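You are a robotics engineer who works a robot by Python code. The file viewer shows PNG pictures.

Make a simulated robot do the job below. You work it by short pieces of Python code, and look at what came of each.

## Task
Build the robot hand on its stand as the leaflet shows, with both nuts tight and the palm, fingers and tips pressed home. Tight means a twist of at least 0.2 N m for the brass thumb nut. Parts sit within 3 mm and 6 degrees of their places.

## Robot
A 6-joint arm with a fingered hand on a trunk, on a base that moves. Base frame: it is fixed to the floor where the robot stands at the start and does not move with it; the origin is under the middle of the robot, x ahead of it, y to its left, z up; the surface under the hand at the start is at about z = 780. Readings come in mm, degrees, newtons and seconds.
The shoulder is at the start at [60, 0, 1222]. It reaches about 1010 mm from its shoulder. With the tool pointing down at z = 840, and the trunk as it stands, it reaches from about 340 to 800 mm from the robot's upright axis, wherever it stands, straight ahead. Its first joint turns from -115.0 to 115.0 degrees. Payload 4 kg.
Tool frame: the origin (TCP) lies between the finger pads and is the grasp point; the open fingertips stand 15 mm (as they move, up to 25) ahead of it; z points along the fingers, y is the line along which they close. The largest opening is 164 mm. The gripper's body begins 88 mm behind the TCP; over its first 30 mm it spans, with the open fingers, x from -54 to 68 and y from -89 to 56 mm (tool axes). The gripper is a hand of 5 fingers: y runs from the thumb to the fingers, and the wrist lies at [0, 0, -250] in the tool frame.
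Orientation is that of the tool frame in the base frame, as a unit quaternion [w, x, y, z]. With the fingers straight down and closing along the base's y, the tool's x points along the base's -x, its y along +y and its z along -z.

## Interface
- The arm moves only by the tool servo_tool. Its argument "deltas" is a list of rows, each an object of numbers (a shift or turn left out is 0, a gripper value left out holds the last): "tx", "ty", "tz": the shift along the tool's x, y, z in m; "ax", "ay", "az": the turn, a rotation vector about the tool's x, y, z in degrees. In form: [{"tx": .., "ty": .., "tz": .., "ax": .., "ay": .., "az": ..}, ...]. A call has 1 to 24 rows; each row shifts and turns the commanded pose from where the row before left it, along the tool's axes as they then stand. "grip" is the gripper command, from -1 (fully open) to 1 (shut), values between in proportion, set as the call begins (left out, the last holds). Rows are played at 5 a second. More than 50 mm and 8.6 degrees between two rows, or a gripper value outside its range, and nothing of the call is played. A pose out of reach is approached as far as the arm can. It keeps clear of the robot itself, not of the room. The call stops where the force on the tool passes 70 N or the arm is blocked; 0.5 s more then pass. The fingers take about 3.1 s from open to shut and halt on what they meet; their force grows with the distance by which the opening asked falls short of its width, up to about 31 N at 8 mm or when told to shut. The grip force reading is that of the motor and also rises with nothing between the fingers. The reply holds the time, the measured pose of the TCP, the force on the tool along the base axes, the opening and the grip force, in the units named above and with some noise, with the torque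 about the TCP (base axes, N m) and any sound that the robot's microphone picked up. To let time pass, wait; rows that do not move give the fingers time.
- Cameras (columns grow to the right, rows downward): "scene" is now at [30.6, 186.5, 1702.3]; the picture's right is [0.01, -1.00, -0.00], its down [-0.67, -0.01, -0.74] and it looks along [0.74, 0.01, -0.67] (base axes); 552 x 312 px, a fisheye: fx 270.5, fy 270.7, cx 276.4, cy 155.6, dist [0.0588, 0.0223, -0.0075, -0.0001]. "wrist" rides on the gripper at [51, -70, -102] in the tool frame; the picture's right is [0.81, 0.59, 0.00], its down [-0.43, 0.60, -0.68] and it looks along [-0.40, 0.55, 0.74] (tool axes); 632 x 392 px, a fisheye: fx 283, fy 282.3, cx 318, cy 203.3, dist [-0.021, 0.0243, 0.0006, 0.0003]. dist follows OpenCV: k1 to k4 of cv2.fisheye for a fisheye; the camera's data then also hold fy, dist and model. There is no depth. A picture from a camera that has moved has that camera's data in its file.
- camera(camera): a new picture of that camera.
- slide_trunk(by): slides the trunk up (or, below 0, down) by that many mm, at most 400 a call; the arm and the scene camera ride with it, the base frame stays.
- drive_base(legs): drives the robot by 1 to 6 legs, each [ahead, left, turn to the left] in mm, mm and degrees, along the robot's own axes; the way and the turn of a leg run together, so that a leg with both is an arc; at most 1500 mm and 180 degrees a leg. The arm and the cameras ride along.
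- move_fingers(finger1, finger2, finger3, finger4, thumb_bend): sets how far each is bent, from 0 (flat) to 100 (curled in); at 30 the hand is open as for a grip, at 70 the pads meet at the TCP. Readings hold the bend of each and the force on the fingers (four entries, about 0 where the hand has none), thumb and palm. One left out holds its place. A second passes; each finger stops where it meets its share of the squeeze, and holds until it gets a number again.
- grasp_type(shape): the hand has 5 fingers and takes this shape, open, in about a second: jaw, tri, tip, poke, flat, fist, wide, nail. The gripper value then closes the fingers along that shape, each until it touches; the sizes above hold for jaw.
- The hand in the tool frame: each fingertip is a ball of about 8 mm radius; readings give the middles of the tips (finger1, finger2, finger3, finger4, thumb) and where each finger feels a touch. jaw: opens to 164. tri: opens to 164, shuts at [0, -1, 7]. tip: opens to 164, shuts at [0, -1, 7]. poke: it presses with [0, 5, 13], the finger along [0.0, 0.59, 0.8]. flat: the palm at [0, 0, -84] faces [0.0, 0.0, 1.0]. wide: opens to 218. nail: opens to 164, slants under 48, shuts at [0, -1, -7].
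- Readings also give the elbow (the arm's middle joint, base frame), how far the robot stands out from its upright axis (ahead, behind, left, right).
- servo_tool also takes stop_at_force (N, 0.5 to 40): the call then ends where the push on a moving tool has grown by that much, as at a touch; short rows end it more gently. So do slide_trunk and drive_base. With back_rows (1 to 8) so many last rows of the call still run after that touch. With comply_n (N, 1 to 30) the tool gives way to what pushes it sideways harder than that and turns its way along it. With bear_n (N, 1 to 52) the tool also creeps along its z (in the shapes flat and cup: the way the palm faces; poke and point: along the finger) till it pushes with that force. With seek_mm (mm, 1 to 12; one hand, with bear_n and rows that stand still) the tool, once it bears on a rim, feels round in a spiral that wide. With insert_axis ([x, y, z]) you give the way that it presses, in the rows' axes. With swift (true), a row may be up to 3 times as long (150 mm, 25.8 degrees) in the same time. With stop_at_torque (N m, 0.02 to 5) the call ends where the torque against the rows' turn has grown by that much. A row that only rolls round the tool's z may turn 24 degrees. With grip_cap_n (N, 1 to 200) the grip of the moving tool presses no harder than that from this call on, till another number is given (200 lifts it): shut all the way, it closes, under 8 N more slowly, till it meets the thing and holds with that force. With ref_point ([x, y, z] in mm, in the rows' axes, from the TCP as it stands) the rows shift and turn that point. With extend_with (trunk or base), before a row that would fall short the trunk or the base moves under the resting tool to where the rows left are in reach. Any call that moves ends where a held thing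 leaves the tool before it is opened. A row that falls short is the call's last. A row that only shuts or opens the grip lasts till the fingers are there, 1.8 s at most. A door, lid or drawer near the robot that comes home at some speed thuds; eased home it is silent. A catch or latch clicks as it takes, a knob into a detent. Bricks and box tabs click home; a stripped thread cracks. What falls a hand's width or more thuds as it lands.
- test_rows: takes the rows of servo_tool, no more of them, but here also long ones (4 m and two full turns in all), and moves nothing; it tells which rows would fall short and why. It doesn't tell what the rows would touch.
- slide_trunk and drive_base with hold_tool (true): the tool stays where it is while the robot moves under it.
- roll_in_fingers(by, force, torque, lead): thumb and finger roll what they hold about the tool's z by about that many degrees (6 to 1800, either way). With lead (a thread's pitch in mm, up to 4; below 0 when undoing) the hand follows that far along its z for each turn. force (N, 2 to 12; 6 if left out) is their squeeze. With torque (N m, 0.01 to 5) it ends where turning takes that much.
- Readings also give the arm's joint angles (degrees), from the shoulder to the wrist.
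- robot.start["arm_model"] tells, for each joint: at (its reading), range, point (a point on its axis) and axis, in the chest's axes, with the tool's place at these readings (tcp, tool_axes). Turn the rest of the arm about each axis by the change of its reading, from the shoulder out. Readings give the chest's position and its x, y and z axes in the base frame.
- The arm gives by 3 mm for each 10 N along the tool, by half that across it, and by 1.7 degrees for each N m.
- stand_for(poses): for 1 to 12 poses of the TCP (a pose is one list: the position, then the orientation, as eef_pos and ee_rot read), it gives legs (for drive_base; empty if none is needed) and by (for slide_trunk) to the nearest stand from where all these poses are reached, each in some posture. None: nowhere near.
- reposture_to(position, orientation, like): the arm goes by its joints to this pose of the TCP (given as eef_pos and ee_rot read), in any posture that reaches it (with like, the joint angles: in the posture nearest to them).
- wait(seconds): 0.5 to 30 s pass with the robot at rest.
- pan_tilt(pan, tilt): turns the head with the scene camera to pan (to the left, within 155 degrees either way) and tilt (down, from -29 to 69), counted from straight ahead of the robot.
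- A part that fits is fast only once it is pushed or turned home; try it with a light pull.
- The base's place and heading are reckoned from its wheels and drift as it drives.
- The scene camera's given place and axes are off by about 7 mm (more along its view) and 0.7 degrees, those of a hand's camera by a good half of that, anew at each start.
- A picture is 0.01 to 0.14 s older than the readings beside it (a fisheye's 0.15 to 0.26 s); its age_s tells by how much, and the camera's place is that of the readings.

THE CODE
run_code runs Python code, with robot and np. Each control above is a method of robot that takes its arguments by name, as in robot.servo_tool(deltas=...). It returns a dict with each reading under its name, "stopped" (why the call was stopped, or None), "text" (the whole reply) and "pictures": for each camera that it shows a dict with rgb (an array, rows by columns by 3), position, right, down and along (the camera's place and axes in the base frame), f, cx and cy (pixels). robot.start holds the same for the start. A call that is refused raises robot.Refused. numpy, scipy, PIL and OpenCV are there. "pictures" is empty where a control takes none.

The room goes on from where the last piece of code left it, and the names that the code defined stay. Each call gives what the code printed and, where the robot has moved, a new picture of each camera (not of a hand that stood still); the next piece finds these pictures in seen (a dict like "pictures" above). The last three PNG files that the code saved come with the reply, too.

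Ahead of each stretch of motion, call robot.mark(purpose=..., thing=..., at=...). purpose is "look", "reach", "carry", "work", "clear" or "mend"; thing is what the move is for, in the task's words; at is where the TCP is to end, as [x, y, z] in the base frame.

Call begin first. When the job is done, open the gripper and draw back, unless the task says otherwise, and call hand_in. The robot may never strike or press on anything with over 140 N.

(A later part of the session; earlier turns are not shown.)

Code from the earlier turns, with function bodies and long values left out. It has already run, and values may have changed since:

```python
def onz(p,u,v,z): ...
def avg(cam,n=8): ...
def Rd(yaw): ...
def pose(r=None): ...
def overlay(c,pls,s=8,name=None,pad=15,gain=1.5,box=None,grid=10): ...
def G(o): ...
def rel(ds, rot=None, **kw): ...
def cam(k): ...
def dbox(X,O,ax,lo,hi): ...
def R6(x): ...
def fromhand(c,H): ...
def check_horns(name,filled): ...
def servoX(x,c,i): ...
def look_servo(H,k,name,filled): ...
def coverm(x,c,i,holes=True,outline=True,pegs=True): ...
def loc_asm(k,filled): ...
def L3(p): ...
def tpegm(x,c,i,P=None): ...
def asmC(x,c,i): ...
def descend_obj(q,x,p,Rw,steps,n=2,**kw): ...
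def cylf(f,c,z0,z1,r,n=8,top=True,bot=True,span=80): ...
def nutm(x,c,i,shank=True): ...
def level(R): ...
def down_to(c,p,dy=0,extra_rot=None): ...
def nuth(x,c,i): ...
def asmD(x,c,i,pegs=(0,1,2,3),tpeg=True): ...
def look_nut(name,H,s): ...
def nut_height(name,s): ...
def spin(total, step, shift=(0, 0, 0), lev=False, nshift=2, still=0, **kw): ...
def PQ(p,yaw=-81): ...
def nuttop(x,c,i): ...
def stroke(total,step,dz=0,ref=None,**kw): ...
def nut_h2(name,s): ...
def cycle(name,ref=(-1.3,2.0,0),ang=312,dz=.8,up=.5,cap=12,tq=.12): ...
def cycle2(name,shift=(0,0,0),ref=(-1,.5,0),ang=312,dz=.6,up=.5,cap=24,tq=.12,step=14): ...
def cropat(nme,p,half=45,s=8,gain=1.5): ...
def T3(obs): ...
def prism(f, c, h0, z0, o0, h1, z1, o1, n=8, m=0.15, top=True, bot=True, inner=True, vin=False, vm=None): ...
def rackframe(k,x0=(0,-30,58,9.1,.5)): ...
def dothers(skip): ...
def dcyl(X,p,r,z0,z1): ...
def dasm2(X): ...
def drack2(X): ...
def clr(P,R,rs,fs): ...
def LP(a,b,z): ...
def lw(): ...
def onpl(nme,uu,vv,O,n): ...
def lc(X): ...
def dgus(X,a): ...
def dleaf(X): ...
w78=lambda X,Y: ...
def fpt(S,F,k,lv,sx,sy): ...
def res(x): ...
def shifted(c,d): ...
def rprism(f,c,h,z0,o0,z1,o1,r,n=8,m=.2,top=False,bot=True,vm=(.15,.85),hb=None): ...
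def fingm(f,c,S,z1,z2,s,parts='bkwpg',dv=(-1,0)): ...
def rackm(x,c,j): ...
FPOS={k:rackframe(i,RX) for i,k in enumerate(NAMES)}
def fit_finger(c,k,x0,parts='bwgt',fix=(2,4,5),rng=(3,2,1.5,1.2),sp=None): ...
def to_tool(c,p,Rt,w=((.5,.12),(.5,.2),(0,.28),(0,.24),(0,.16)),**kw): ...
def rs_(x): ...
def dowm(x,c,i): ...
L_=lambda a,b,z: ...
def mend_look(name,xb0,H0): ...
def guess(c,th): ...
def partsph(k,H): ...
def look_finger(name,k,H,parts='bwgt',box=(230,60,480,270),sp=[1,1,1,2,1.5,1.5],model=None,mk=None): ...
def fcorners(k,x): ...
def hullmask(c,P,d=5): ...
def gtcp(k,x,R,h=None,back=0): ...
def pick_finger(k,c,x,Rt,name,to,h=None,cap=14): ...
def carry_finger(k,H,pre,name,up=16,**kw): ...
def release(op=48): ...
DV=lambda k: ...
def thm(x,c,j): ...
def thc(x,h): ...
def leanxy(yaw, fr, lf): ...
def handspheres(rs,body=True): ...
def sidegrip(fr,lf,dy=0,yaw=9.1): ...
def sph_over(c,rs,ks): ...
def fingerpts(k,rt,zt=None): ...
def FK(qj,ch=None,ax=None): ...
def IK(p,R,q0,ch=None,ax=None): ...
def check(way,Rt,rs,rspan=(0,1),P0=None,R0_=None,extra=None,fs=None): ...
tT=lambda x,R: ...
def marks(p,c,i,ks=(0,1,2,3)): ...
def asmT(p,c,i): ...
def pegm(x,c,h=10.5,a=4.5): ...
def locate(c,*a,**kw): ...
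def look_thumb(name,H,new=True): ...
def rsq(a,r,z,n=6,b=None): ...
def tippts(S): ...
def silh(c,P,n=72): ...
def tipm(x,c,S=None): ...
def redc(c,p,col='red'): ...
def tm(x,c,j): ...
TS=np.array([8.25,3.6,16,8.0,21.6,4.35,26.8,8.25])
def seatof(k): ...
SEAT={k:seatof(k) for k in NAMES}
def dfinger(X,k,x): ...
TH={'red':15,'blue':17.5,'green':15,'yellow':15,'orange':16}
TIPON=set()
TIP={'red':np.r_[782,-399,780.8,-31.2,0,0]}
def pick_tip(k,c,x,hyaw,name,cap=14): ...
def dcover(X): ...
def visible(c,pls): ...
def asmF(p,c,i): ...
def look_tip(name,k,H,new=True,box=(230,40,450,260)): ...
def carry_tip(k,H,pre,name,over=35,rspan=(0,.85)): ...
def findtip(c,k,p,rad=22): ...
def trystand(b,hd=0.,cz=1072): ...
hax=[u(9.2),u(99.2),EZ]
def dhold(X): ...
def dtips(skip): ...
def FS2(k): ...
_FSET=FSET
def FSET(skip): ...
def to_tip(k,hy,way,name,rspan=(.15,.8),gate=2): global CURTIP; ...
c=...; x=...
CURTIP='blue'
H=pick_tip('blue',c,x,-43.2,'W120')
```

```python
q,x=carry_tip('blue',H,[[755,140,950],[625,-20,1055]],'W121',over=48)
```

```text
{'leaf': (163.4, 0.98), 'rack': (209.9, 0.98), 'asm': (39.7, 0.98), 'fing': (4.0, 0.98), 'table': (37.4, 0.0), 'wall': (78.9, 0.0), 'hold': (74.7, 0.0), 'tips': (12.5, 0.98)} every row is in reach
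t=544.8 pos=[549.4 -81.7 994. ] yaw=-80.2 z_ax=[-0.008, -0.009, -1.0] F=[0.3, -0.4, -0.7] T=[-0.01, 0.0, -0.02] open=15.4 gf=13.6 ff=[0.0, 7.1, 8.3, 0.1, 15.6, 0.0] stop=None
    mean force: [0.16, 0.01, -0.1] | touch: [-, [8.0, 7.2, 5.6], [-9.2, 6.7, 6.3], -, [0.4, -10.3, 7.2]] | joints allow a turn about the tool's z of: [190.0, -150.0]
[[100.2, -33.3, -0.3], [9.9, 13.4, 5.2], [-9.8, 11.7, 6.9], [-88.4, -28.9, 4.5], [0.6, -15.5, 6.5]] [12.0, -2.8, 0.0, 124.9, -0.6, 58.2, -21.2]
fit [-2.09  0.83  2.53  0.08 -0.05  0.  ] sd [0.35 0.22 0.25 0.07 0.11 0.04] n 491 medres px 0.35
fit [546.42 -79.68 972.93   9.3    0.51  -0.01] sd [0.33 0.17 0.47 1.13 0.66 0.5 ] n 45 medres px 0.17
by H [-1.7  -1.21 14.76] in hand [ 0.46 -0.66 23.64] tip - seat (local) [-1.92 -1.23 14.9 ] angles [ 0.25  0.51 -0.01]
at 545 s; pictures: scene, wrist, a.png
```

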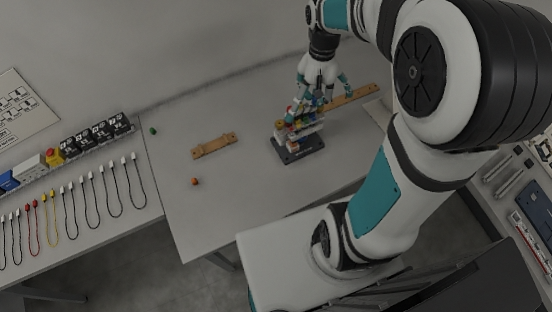

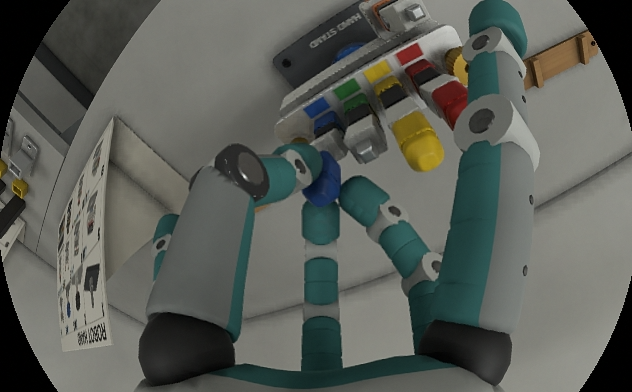

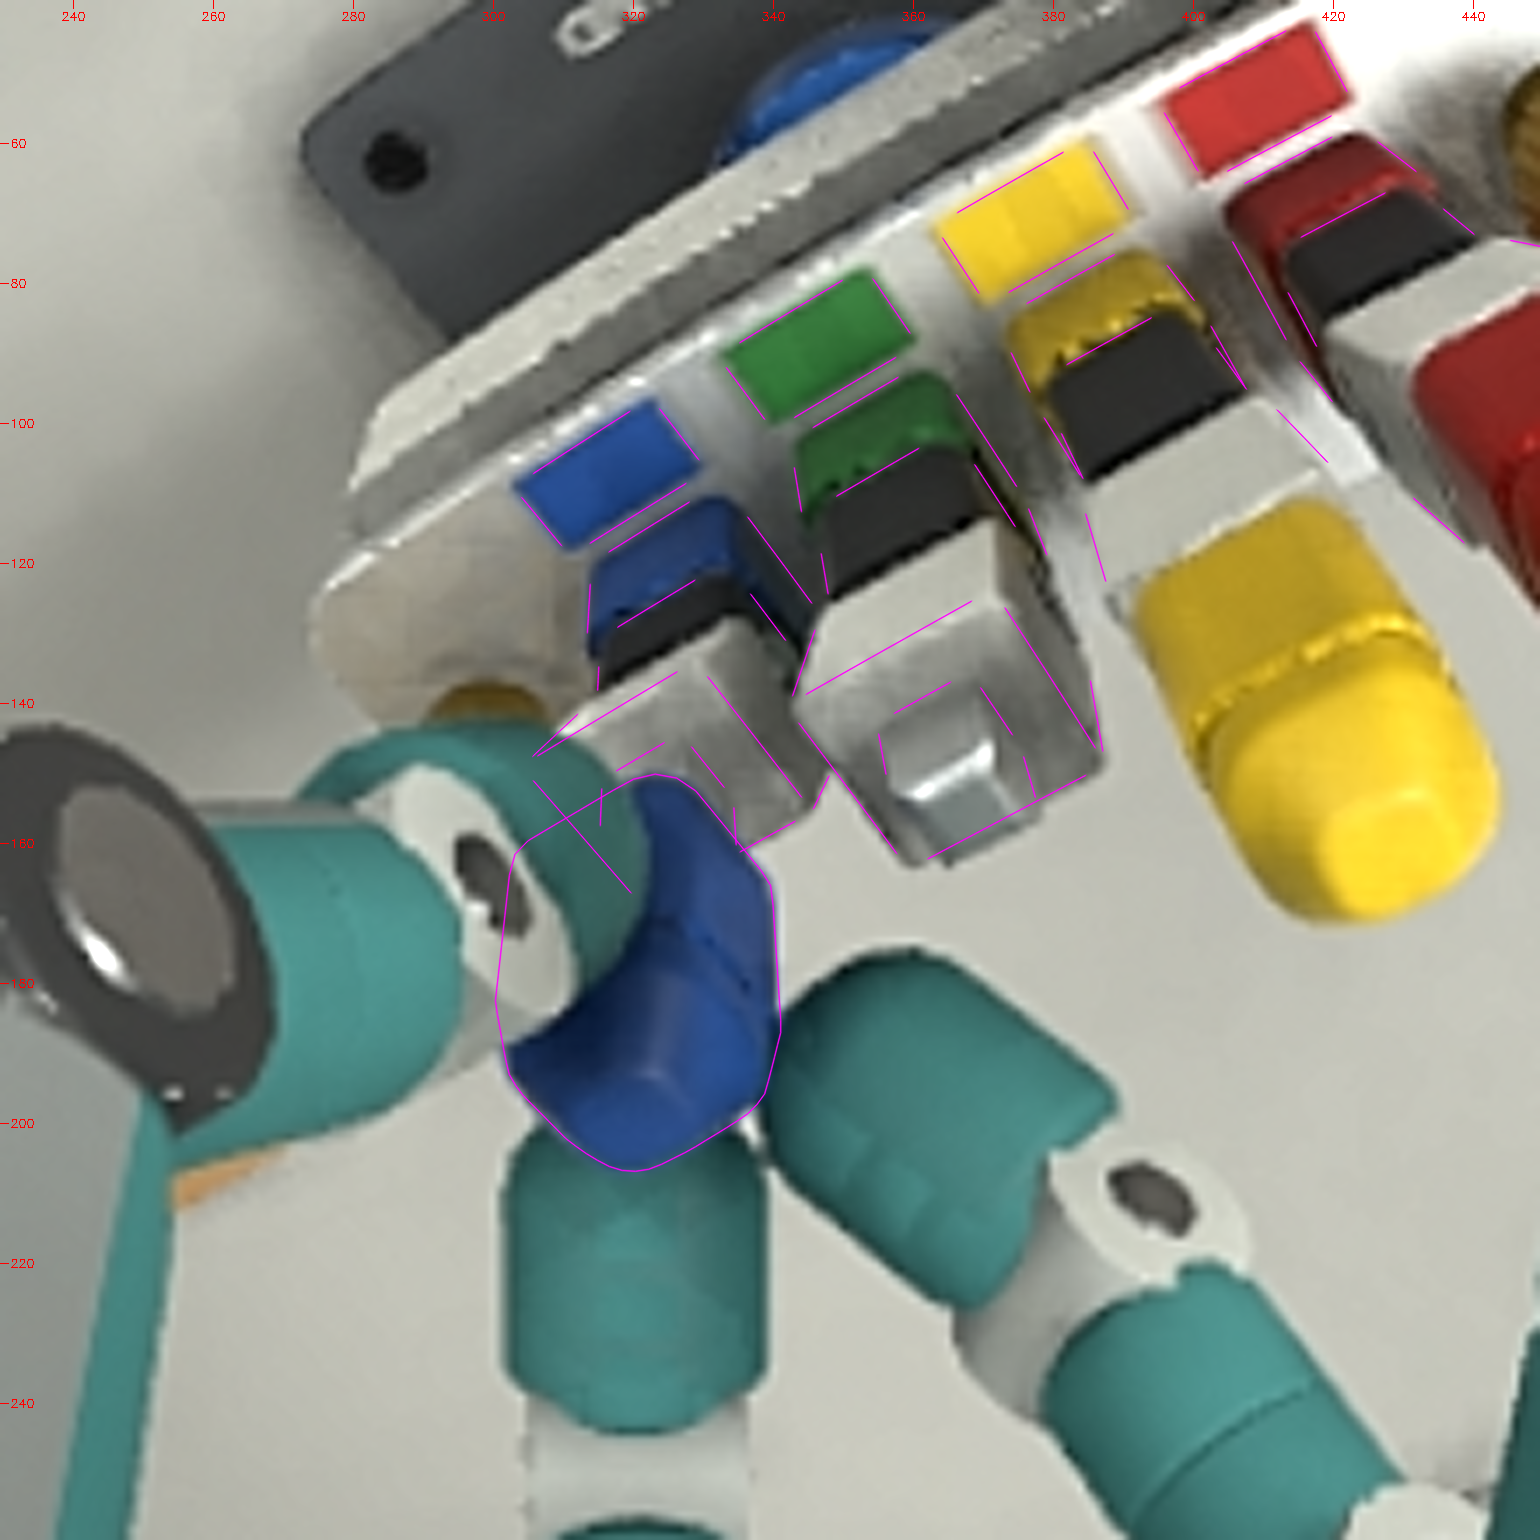

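```python
k='blue'
xm=(x+fromhand(q,H))/2;xm[3:]=x[3:]
robot.mark(purpose='work',thing='blue tip',at=[float(v) for v in SEAT[k][:3]+[0,0,23.5]])
H=descend_obj(q,xm,SEAT[k][:3]+[0,0,12],R6(SEAT[k]),[2]*8,n=2,stop_at_force=11)
q,x=look_tip('W122',k,H)
```

```text
t=547.3 pos=[550.4 -79.  980. ] yaw=-80.5 z_ax=[-0.006, -0.019, -1.0] F=[-1.5, 1.8, 8.6] T=[0.02, 0.05, -0.03] open=15.9 gf=13.9 ff=[0.0, 7.8, 8.9, 0.0, 18.3, 0.0] stop=None
    touch: [-, [6.8, 6.6, 5.1], [-8.6, 7.1, 6.7], -, [-0.2, -9.8, 5.5]] | joints allow a turn about the tool's z of: [190.0, -150.0] | heard: snap
went 14.0
fit [-1.52 -0.04  1.65  0.28 -0.04  0.  ] sd [0.27 0.2  0.23 0.07 0.09 0.04] n 456 medres px 0.34
fit [548.61 -78.15 958.21   8.63   2.2   -0.25] sd [0.59 0.23 0.78 1.42 1.15 0.47] n 47 medres px 0.22
by H [ 0.7  -0.32 -0.24] in hand [ 0.72 -0.77 23.28] tip - seat (local) [ 0.48 -0.07  0.19] angles [-0.42  2.2  -0.25]
at 547 s; pictures: scene, wrist, a.png
```

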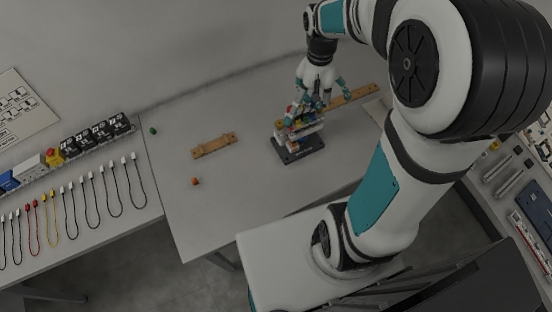

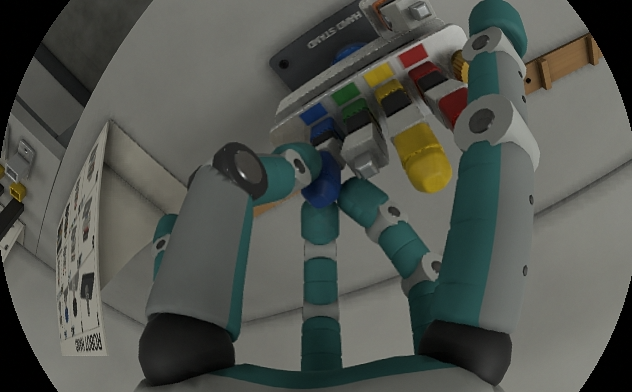

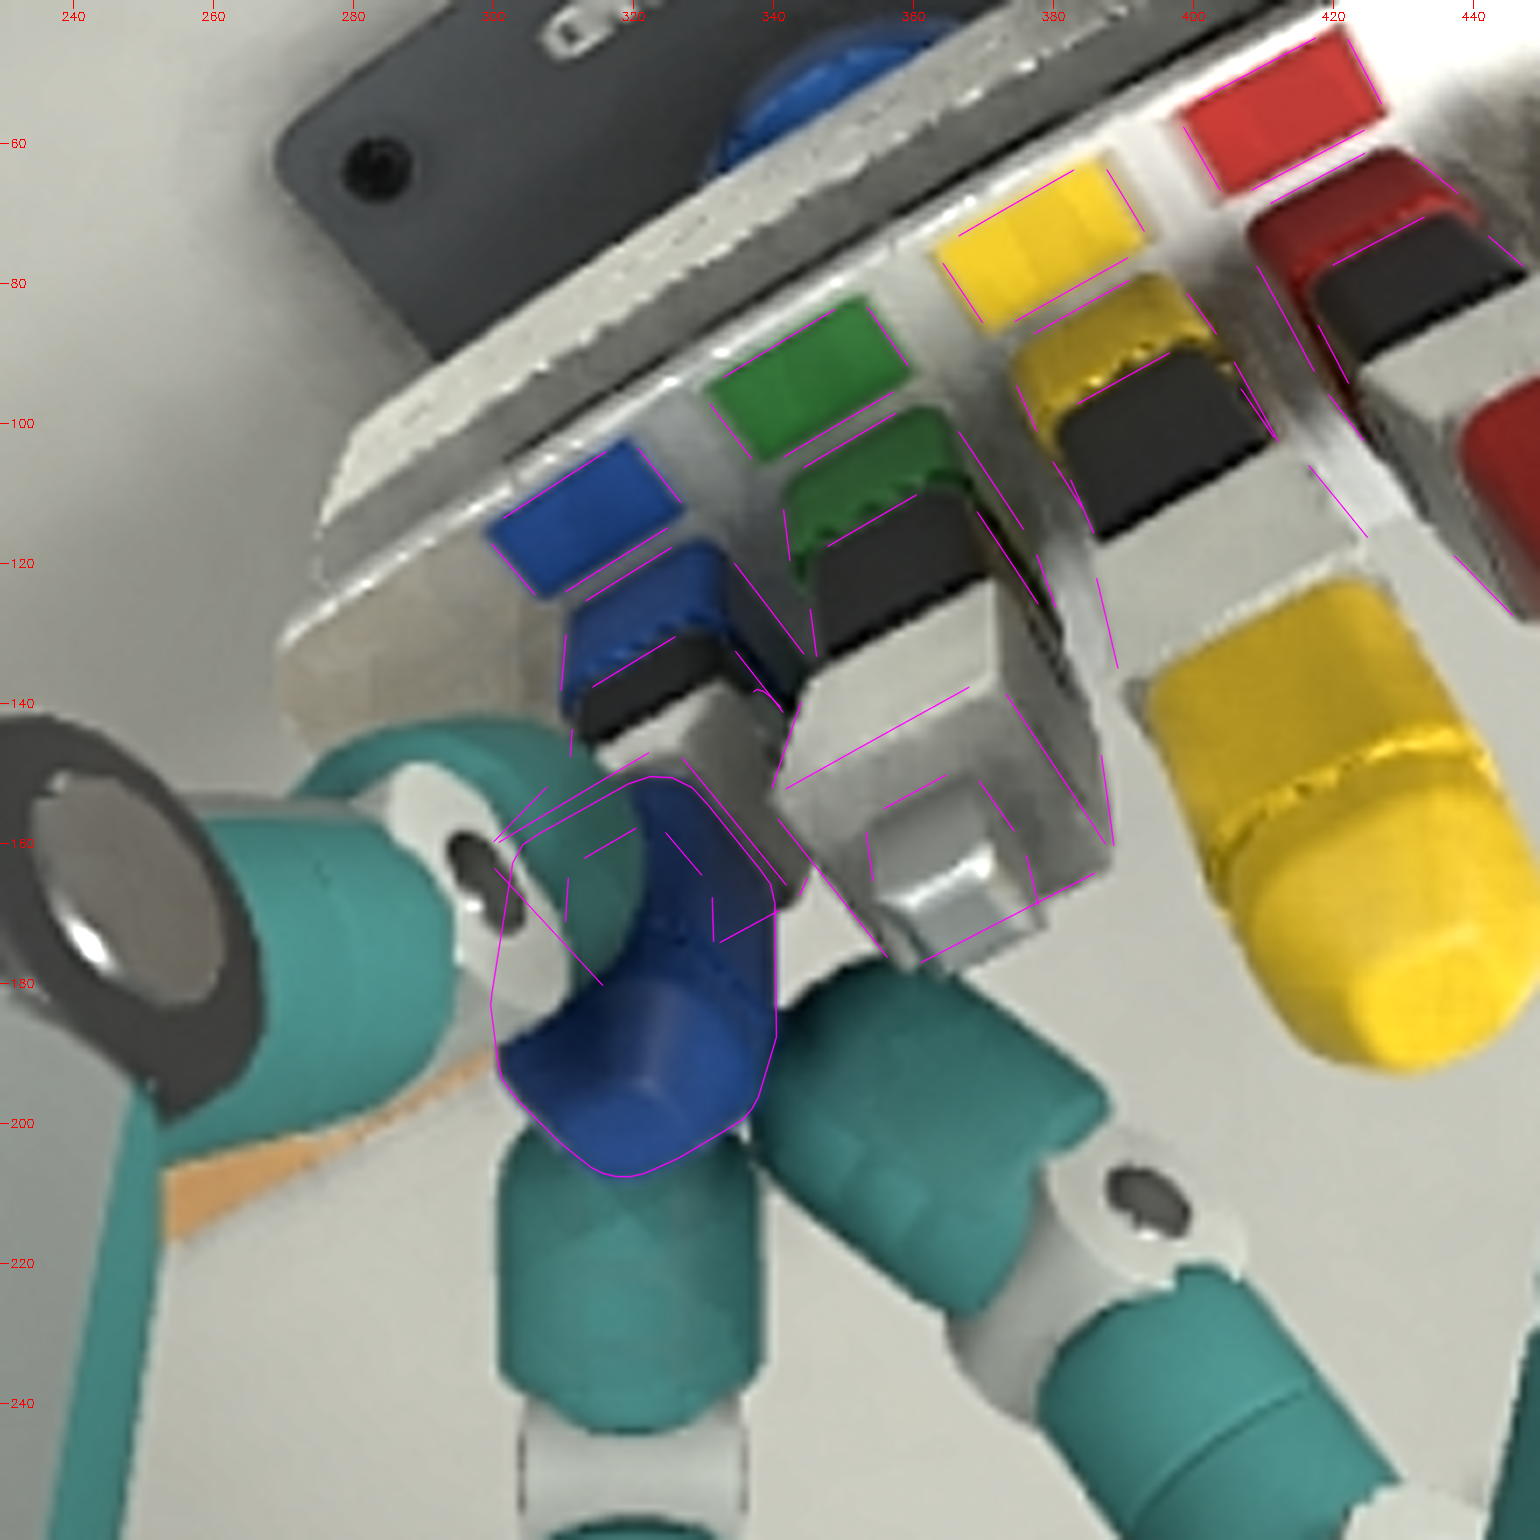

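```python
TIPON.add('blue')
s=avg('scene',10)
pl=[]
Rg=Rd(-44)
for t in([118,-38,0],[-118,-38,0],[88,-29,0],[-88,-29,0],[0,-29,0],[17,24,0],[-17,24,0]):
    p=TIP['green'][:3]+Rg@np.array(t);a=np.linspace(0,2*np.pi,20);pl.append(p+np.stack([9*np.cos(a),9*np.sin(a),0*a],1))
    print(p.round())
overlay(s,pl,8,'a.png',box=(90,90,230,200),grid=10,gain=1.6)
c_=cam('W120b');overlay(c_,pl,5,'b.png',box=(450,60,632,320),grid=20,gain=1.6);None
```

```text
[646. 483. 781.]
[816. 319. 781.]
[674. 469. 781.]
[801. 347. 781.]
[737. 408. 781.]
[762. 458. 781.]
[786. 434. 781.]
at 547 s; pictures: a.png, b.png
```

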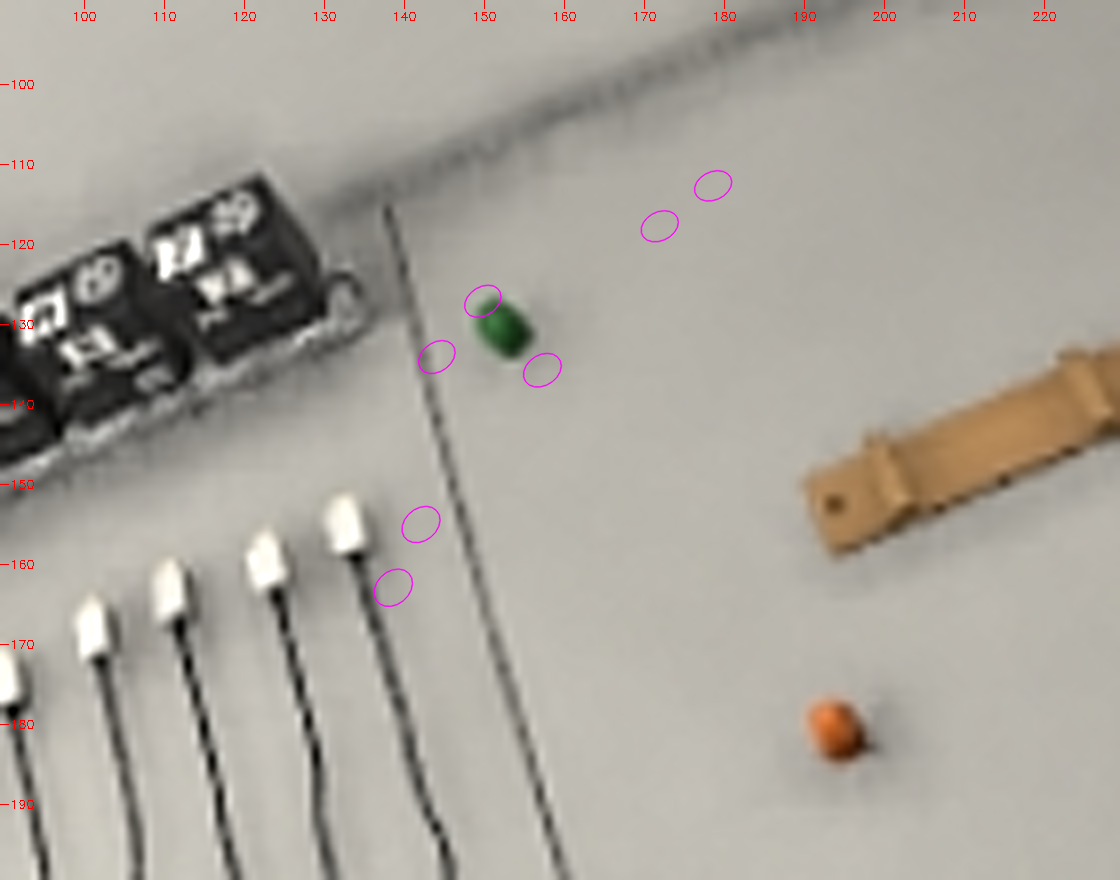

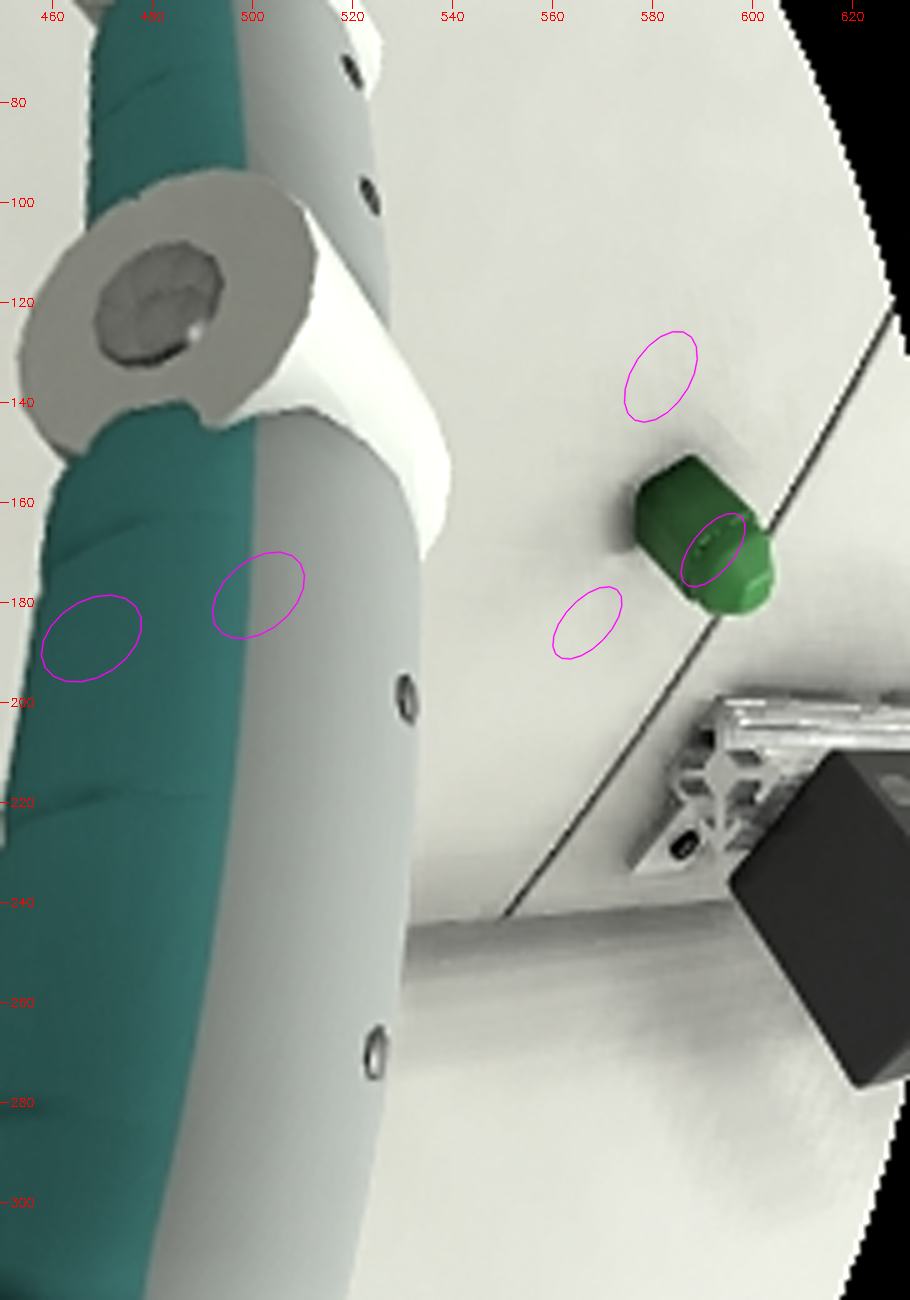

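```python
for z in(820,840,860): print(z,onz(s,129.5,125,z),onz(s,122,111.5,z),onz(c_,596,236,z),onz(c_,617,210,z),onz(c_,622,276,z))
print(onz(s,132.5,155,785),onz(c_,594,200,800),onz(s,153,132,781),onz(c_,584,160,781))
```

```text
820 [788.97 497.55 820.  ] [867.01 529.76 820.  ] [811.02 486.23 820.  ] [774.47 480.72 820.  ] [887.7  726.26 820.  ]
840 [770.06 488.11 840.  ] [845.89 519.41 840.  ] [793.96 433.71 840.  ] [763.7  429.14 840.  ] [857.47 632.49 840.  ]
860 [751.15 478.67 860.  ] [824.78 509.06 860.  ] [776.91 381.19 860.  ] [752.92 377.57 860.  ] [827.24 538.73 860.  ]
[682.75 503.35 785.  ] [783.14 464.88 800.  ] [759.63 422.89 781.  ] [756.8  433.47 781.  ]
at 547 s; pictures: none, as the robot has not moved
```

```python
def dnext(X):
    d=dbox(X,np.array([780,502,780.]),hax,[0,0,0],[70,400,90]);d=np.minimum(d,dbox(X,np.array([782,480,780.]),hax,[0,0,0],[70,400,25]))
    return np.minimum(d,dbox(X,np.array([683,503,780.]),hax,[-20,-12,0],[20,300,14]))
def FSET(skip): return dict(_FSET(skip),hold=dhold,tips=dtips(CURTIP),nxt=dnext)
robot.mark(purpose='clear',thing='blue tip',at=[550,-79,1045])
r=rel([[0,0,1.5],[0,0,1.5],[0,0,1],[0,0,0]],grip=G(42));print(r['fingertips'],r['opening'])
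if r['opening']>28:
    P=pose()[0];TIP['green'][:2]+=[0.5,1.5]
    c,x=to_tip('green',-44,[P+[0,0,82],[660,140,1040],TIP['green'][:3]+[-12,-22,135]],'W123',rspan=(.25,.8))
```

```text
t=548.6 pos=[550.9 -79.4 980. ] yaw=-80.5 z_ax=[-0.004, -0.017, -1.0] F=[0.4, -0.2, 0.3] T=[-0.01, -0.01, 0.02] open=41.1 gf=0.1 ff=[0.0, 0.1, 0.0, 0.0, 0.1, 0.0] stop=None
    joints allow a turn about the tool's z of: [190.0, -150.0]
[[104.9, -34.3, -4.7], [16.8, 22.7, 6.2], [-17.0, 22.2, 6.9], [-103.6, -33.7, -3.8], [-0.7, -28.9, 7.9]] 41.1
{'leaf': (144.2, 0.0), 'rack': (198.8, 0.0), 'asm': (38.7, 0.0), 'fing': (8.7, 0.0), 'table': (37.3, 0.99), 'wall': (76.7, 0.99), 'hold': (132.1, 0.99), 'tips': (7.1, 0.0), 'nxt': (14.9, 0.99)} every row is in reach
{'leaf': (687.8, 0.75), 'rack': (480.2, 0.75), 'asm': (360.0, 0.75), 'fing': (404.0, 0.5), 'table': (6.7, 0.75), 'wall': (80.1, 0.0), 'hold': (125.2, 0.75), 'tips': (184.5, 0.75), 'nxt': (10.3, 0.75)} every row is in reach
t=553.7 pos=[756.4 432.2 832.7] yaw=-44.3 z_ax=[0.001, 0.002, -1.0] F=[0.1, -0.3, 0.0] T=[0.02, -0.03, 0.02] open=41.9 gf=0.1 ff=[0.0, 0.1, 0.0, 0.0, 0.0, 0.0] stop=None
    mean force: [0.18, 0.16, 0.0] | joints allow a turn about the tool's z of: [180.0, -160.0]
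fit [755.37 430.92 780.8  -43.15   0.     0.  ] sd [0.13 0.11 2.26] n 64 medres px 0.28
at 554 s; pictures: scene, wrist, a.png
```

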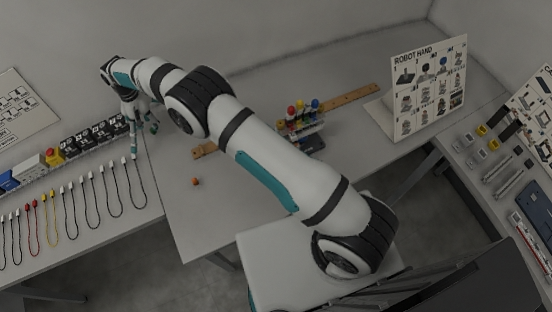

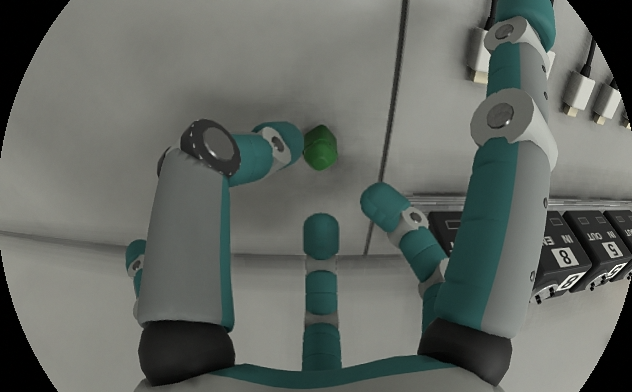

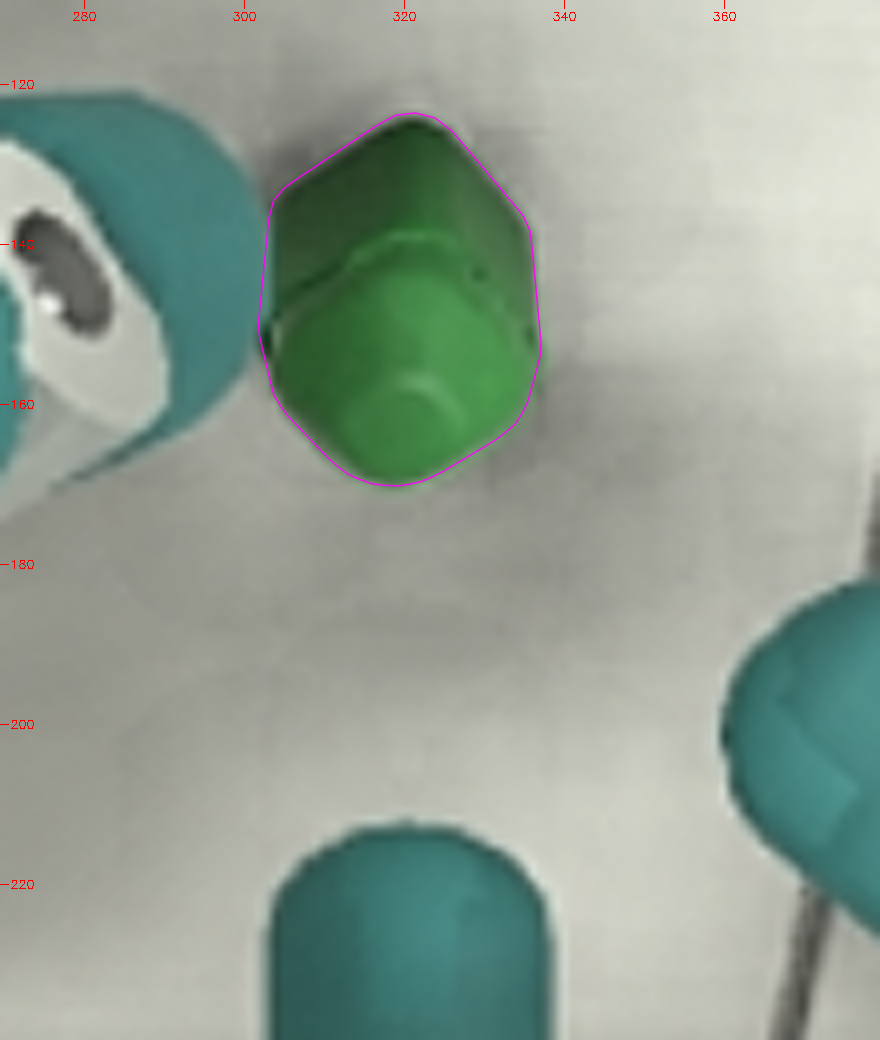

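```python
pp=np.array([onz(c,u_,v_,790) for u_,v_ in[(470,30),(466,62),(475,80)]]);print(pp)
f1=[x[:3]+Rd(-44)@np.array(t) for t in([105,-34,0],[88,-29,0])];print(f1,[np.linalg.norm(pp[:,:2]-f[:2],axis=1).min() for f in f1])
if min(np.linalg.norm(pp[:,:2]-f[:2],axis=1).min() for f in f1)>10:
    H=pick_tip('green',c,x,-43.7,'W124');print(H)
```

```text
[[666.95 494.71 790.  ]
 [684.78 499.   790.  ]
 [692.82 508.77 790.  ]]
[array([656.22, 479.4 , 780.8 ]), array([671.92, 471.19, 780.8 ])] [np.float64(18.697424958611602), np.float64(24.03967875500484)]
t=555.1 pos=[757.6 430.3 803.3] yaw=-43.7 z_ax=[-0.001, -0.002, -1.0] F=[0.1, -0.2, 0.1] T=[0.0, 0.0, 0.0] open=41.9 gf=0.1 ff=[0.0, 0.1, 0.0, 0.0, 0.1, 0.0] stop=None
    joints allow a turn about the tool's z of: [180.0, -160.0]
fit [758.84 432.14 779.2  -45.41   0.     0.  ] sd [0.47 0.13 0.6  1.69] n 79 medres px 0.37
left to go [ 1.94  1.74 -2.35] -1.7158471389015446
t=556.8 pos=[758.  431.5 801.3] yaw=-43.7 z_ax=[-0.001, -0.002, -1.0] F=[-0.5, -0.2, 0.9] T=[0.01, -0.03, 0.01] open=15.7 gf=14.2 ff=[0.1, 6.1, 6.7, 0.0, 12.8, 0.0] stop=None
    mean force: [-0.02, 0.03, 0.33] | touch: [-, [9.0, 7.2, 6.0], [-8.8, 6.6, 6.6], -, [0.1, -9.5, 5.9]] | joints allow a turn about the tool's z of: [180.0, -160.0]
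t=558.0 pos=[757.9 431.4 831.5] yaw=-43.7 z_ax=[-0.001, -0.002, -1.0] F=[-0.4, 0.1, -1.1] T=[0.01, 0.0, 0.02] open=15.7 gf=13.9 ff=[0.0, 6.4, 7.6, 0.1, 14.1, 0.0] stop=None
    touch: [-, [8.8, 7.1, 6.0], [-8.3, 6.6, 6.6], -, [0.3, -10.4, 6.0]] | joints allow a turn about the tool's z of: [180.0, -160.0]
[[95.7, -31.9, 1.8], [9.4, 12.4, 6.2], [-8.1, 13.0, 6.1], [-88.9, -28.8, 4.1], [0.2, -14.9, 6.5]]
fit [757.72 432.06 810.3   45.39   0.35  -0.18] sd [0.4  0.19 0.58 1.62 0.74 1.  ] n 37 medres px 0.09
in hand [ 0.01 -0.39 21.5 ] [ 0.35 -0.24 21.43]
(array([ 0.35, -0.24, 21.43]), array([[-0.02,  1.  , -0.01],
       [ 1.  ,  0.02, -0.01],
       [-0.  , -0.01, -1.  ]]))
at 558 s; pictures: scene, wrist, a.png
```

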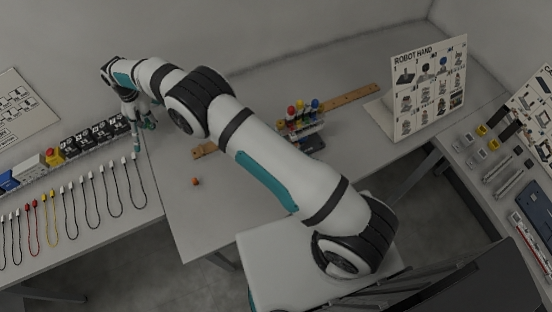

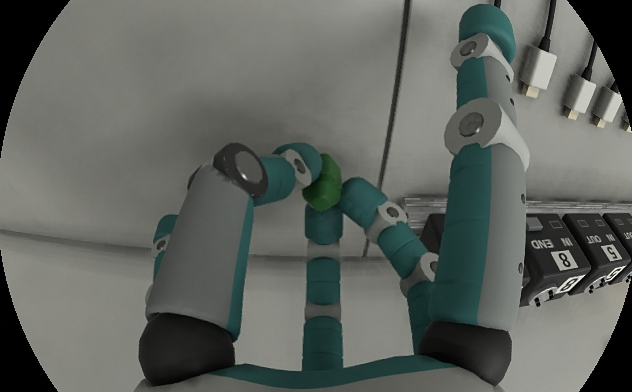

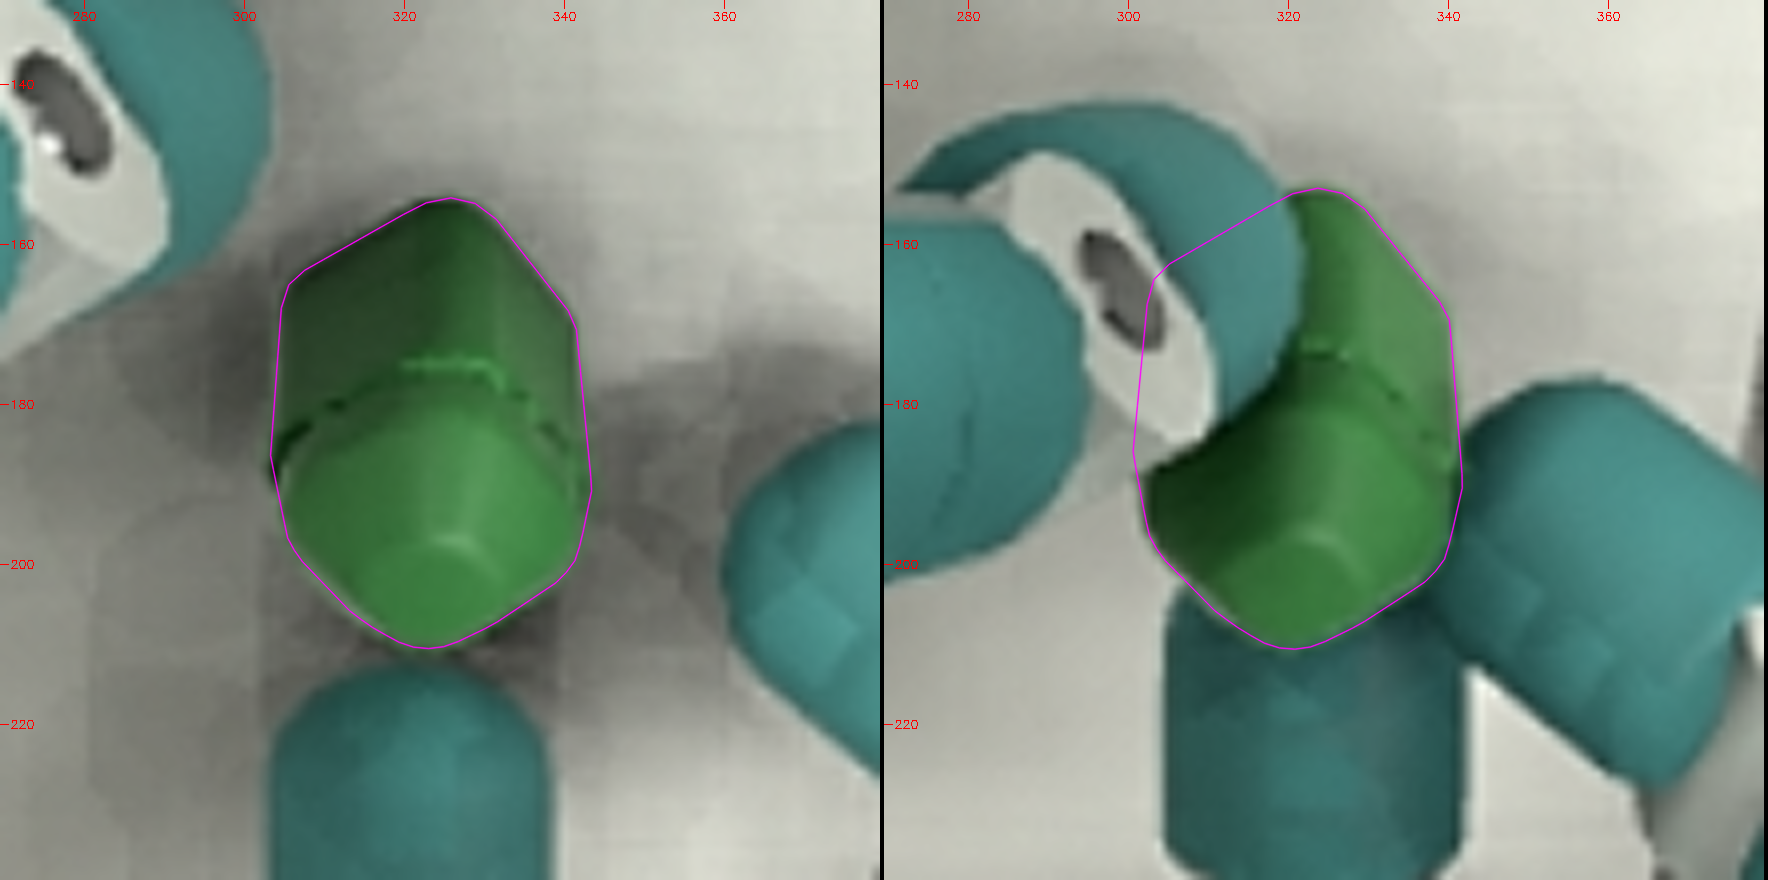

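```python
q,x=carry_tip('green',H,[[735,365,940],[625,30,1062]],'W125',over=46)
```

```text
{'leaf': (188.2, 0.99), 'rack': (230.6, 0.99), 'asm': (64.2, 0.99), 'fing': (1.7, 0.99), 'table': (35.2, 0.0), 'wall': (81.8, 0.0), 'hold': (139.6, 0.0), 'tips': (1.8, 0.99), 'nxt': (22.9, 0.0)} every row is in reach
t=563.1 pos=[ 547.3  -54.5 1008. ] yaw=-79.5 z_ax=[-0.004, -0.005, -1.0] F=[-0.2, -0.1, 0.4] T=[0.01, 0.02, -0.02] open=15.7 gf=13.7 ff=[0.0, 7.2, 8.0, 0.1, 15.2, 0.0] stop=None
    mean force: [0.14, 0.06, -0.17] | touch: [-, [7.6, 7.2, 5.8], [-9.0, 7.9, 6.5], -, [-0.2, -10.2, 5.7]] | joints allow a turn about the tool's z of: [190.0, -150.0]
[[96.7, -31.8, 1.0], [9.4, 12.4, 6.2], [-8.9, 12.1, 6.9], [-88.9, -28.8, 4.1], [0.2, -14.9, 6.5]] [8.3, -4.9, 0.0, 125.0, -0.3, 60.1, -18.4]
fit [-1.31  0.39  1.55  0.08 -0.02 -0.  ] sd [0.21 0.24 0.23 0.07 0.06 0.04] n 483 medres px 0.33
fit [545.24 -54.05 987.87   9.71   0.22  -0.07] sd [0.33 0.15 0.39 1.18 0.4  0.47] n 41 medres px 0.14
by H [ 1.22 -0.23 15.12] in hand [-0.14 -0.55 21.35] tip - seat (local) [ 0.93 -0.73 15.2 ] angles [ 0.66  0.22 -0.07]
at 563 s; pictures: scene, wrist, a.png
```

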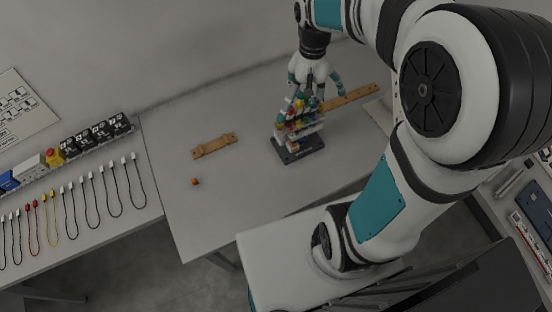

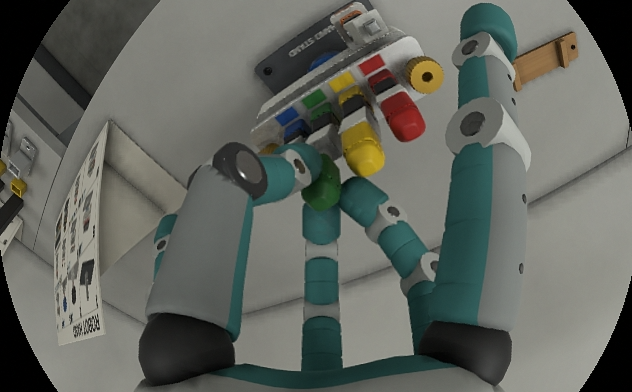

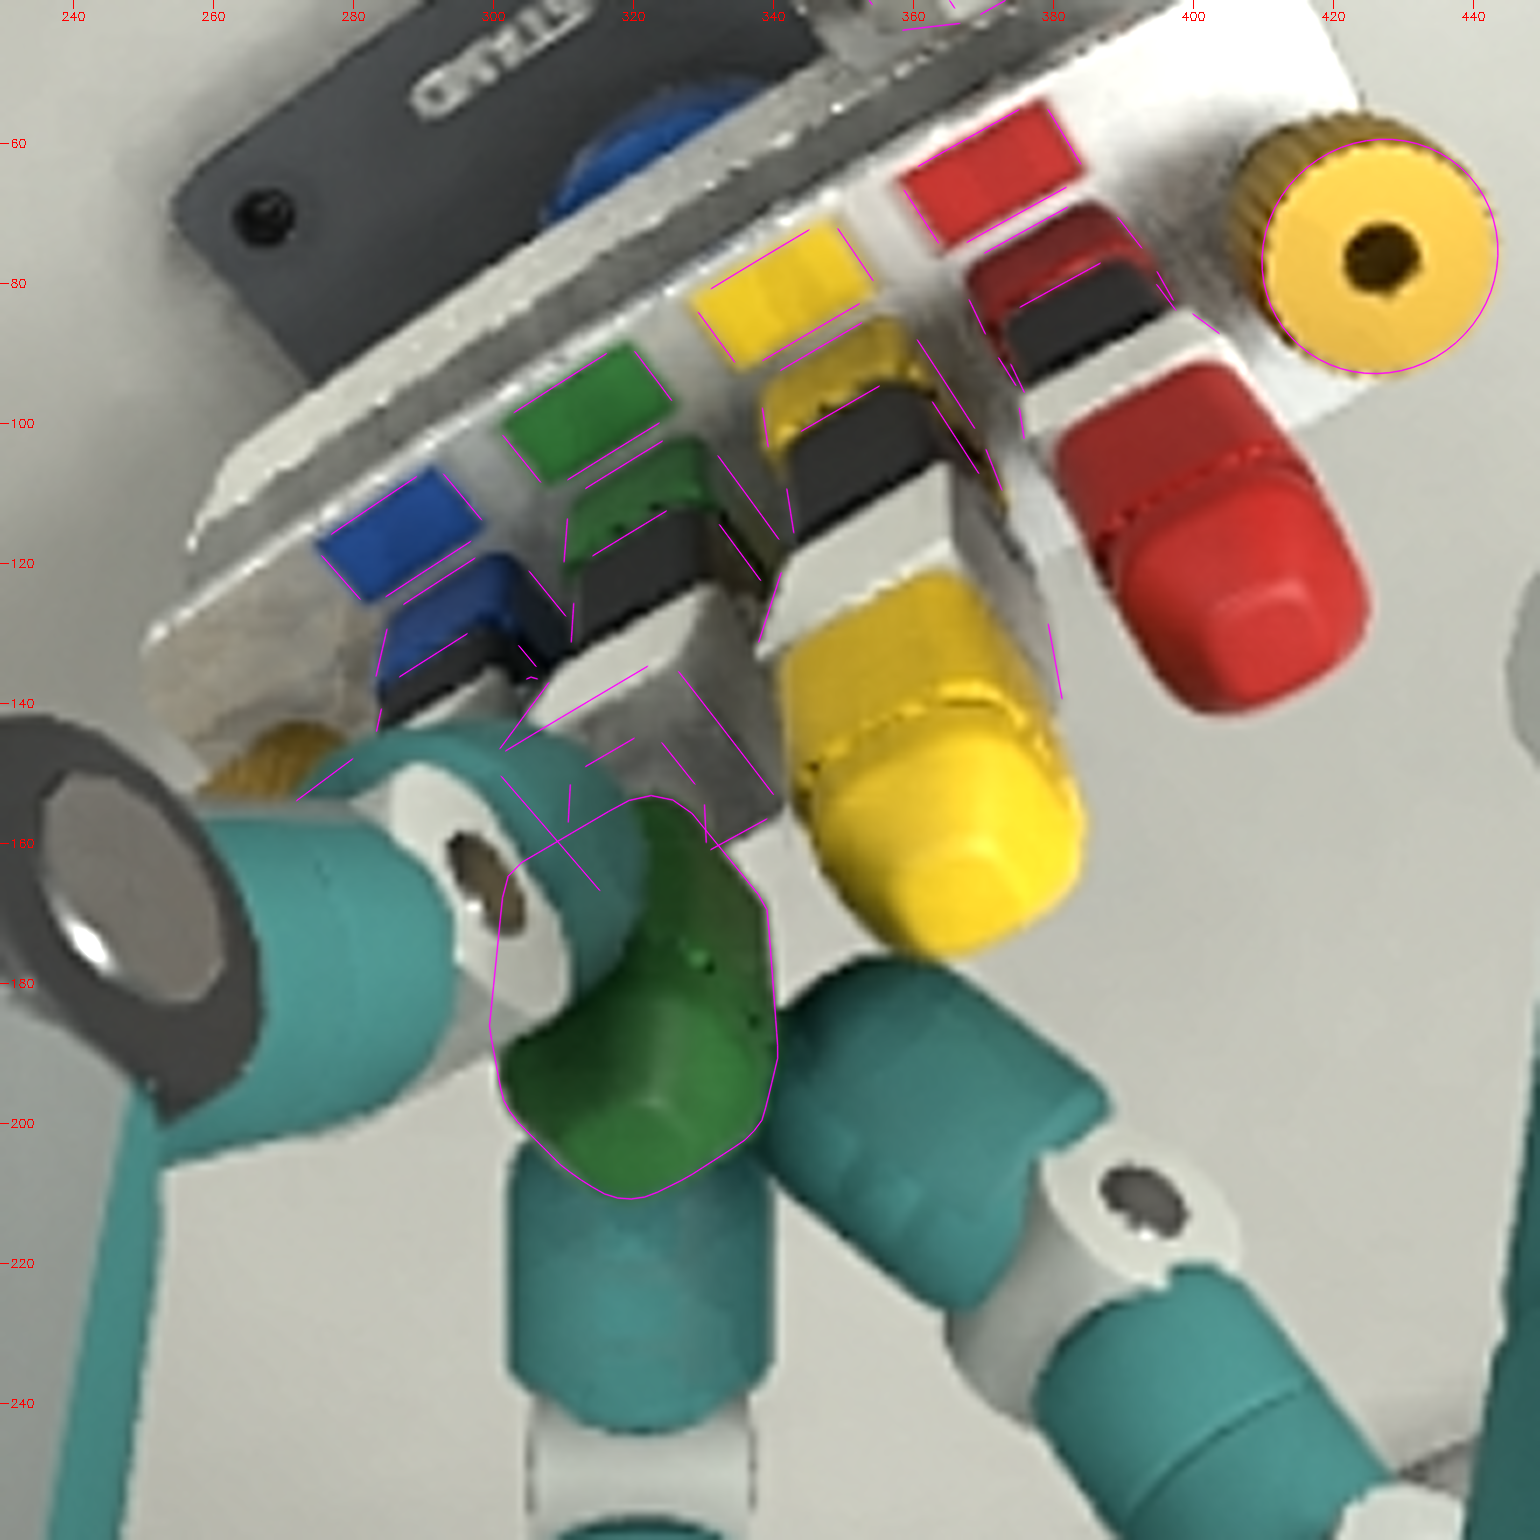

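```python
k='green'
xm=(x+fromhand(q,H))/2;xm[3:]=x[3:]
robot.mark(purpose='work',thing='green tip',at=[float(v) for v in SEAT[k][:3]+[0,0,21.4]])
H=descend_obj(q,xm,SEAT[k][:3]+[0,0,12],R6(SEAT[k]),[2]*8,n=2,stop_at_force=11)
q,x=look_tip('W126',k,H)
```

```text
t=565.4 pos=[546.  -54.1 991.7] yaw=-80.0 z_ax=[-0.001, -0.007, -1.0] F=[1.0, 1.1, 8.0] T=[0.01, -0.02, -0.01] open=16.4 gf=13.5 ff=[0.1, 8.8, 9.2, 0.0, 17.1, 0.0] stop=None
    touch: [-, [8.9, 7.0, 5.8], [-7.8, 7.1, 6.2], -, [-0.1, -10.4, 5.5]] | joints allow a turn about the tool's z of: [190.0, -150.0] | heard: snap
went 16.3
fit [-1.23 -0.13  3.73  0.07 -0.01 -0.  ] sd [0.16 0.23 0.23 0.07 0.04 0.04] n 454 medres px 0.39
fit [543.67 -52.96 974.63  13.17   1.34  -0.14] sd [0.9  0.37 1.23 3.29 1.85 0.46] n 39 medres px 0.3
by H [0.58 0.09 1.12] in hand [ 0.63 -1.42 20.55] tip - seat (local) [-0.45  0.6   1.96] angles [ 4.12  1.34 -0.14]
at 565 s; pictures: scene, wrist, a.png
```

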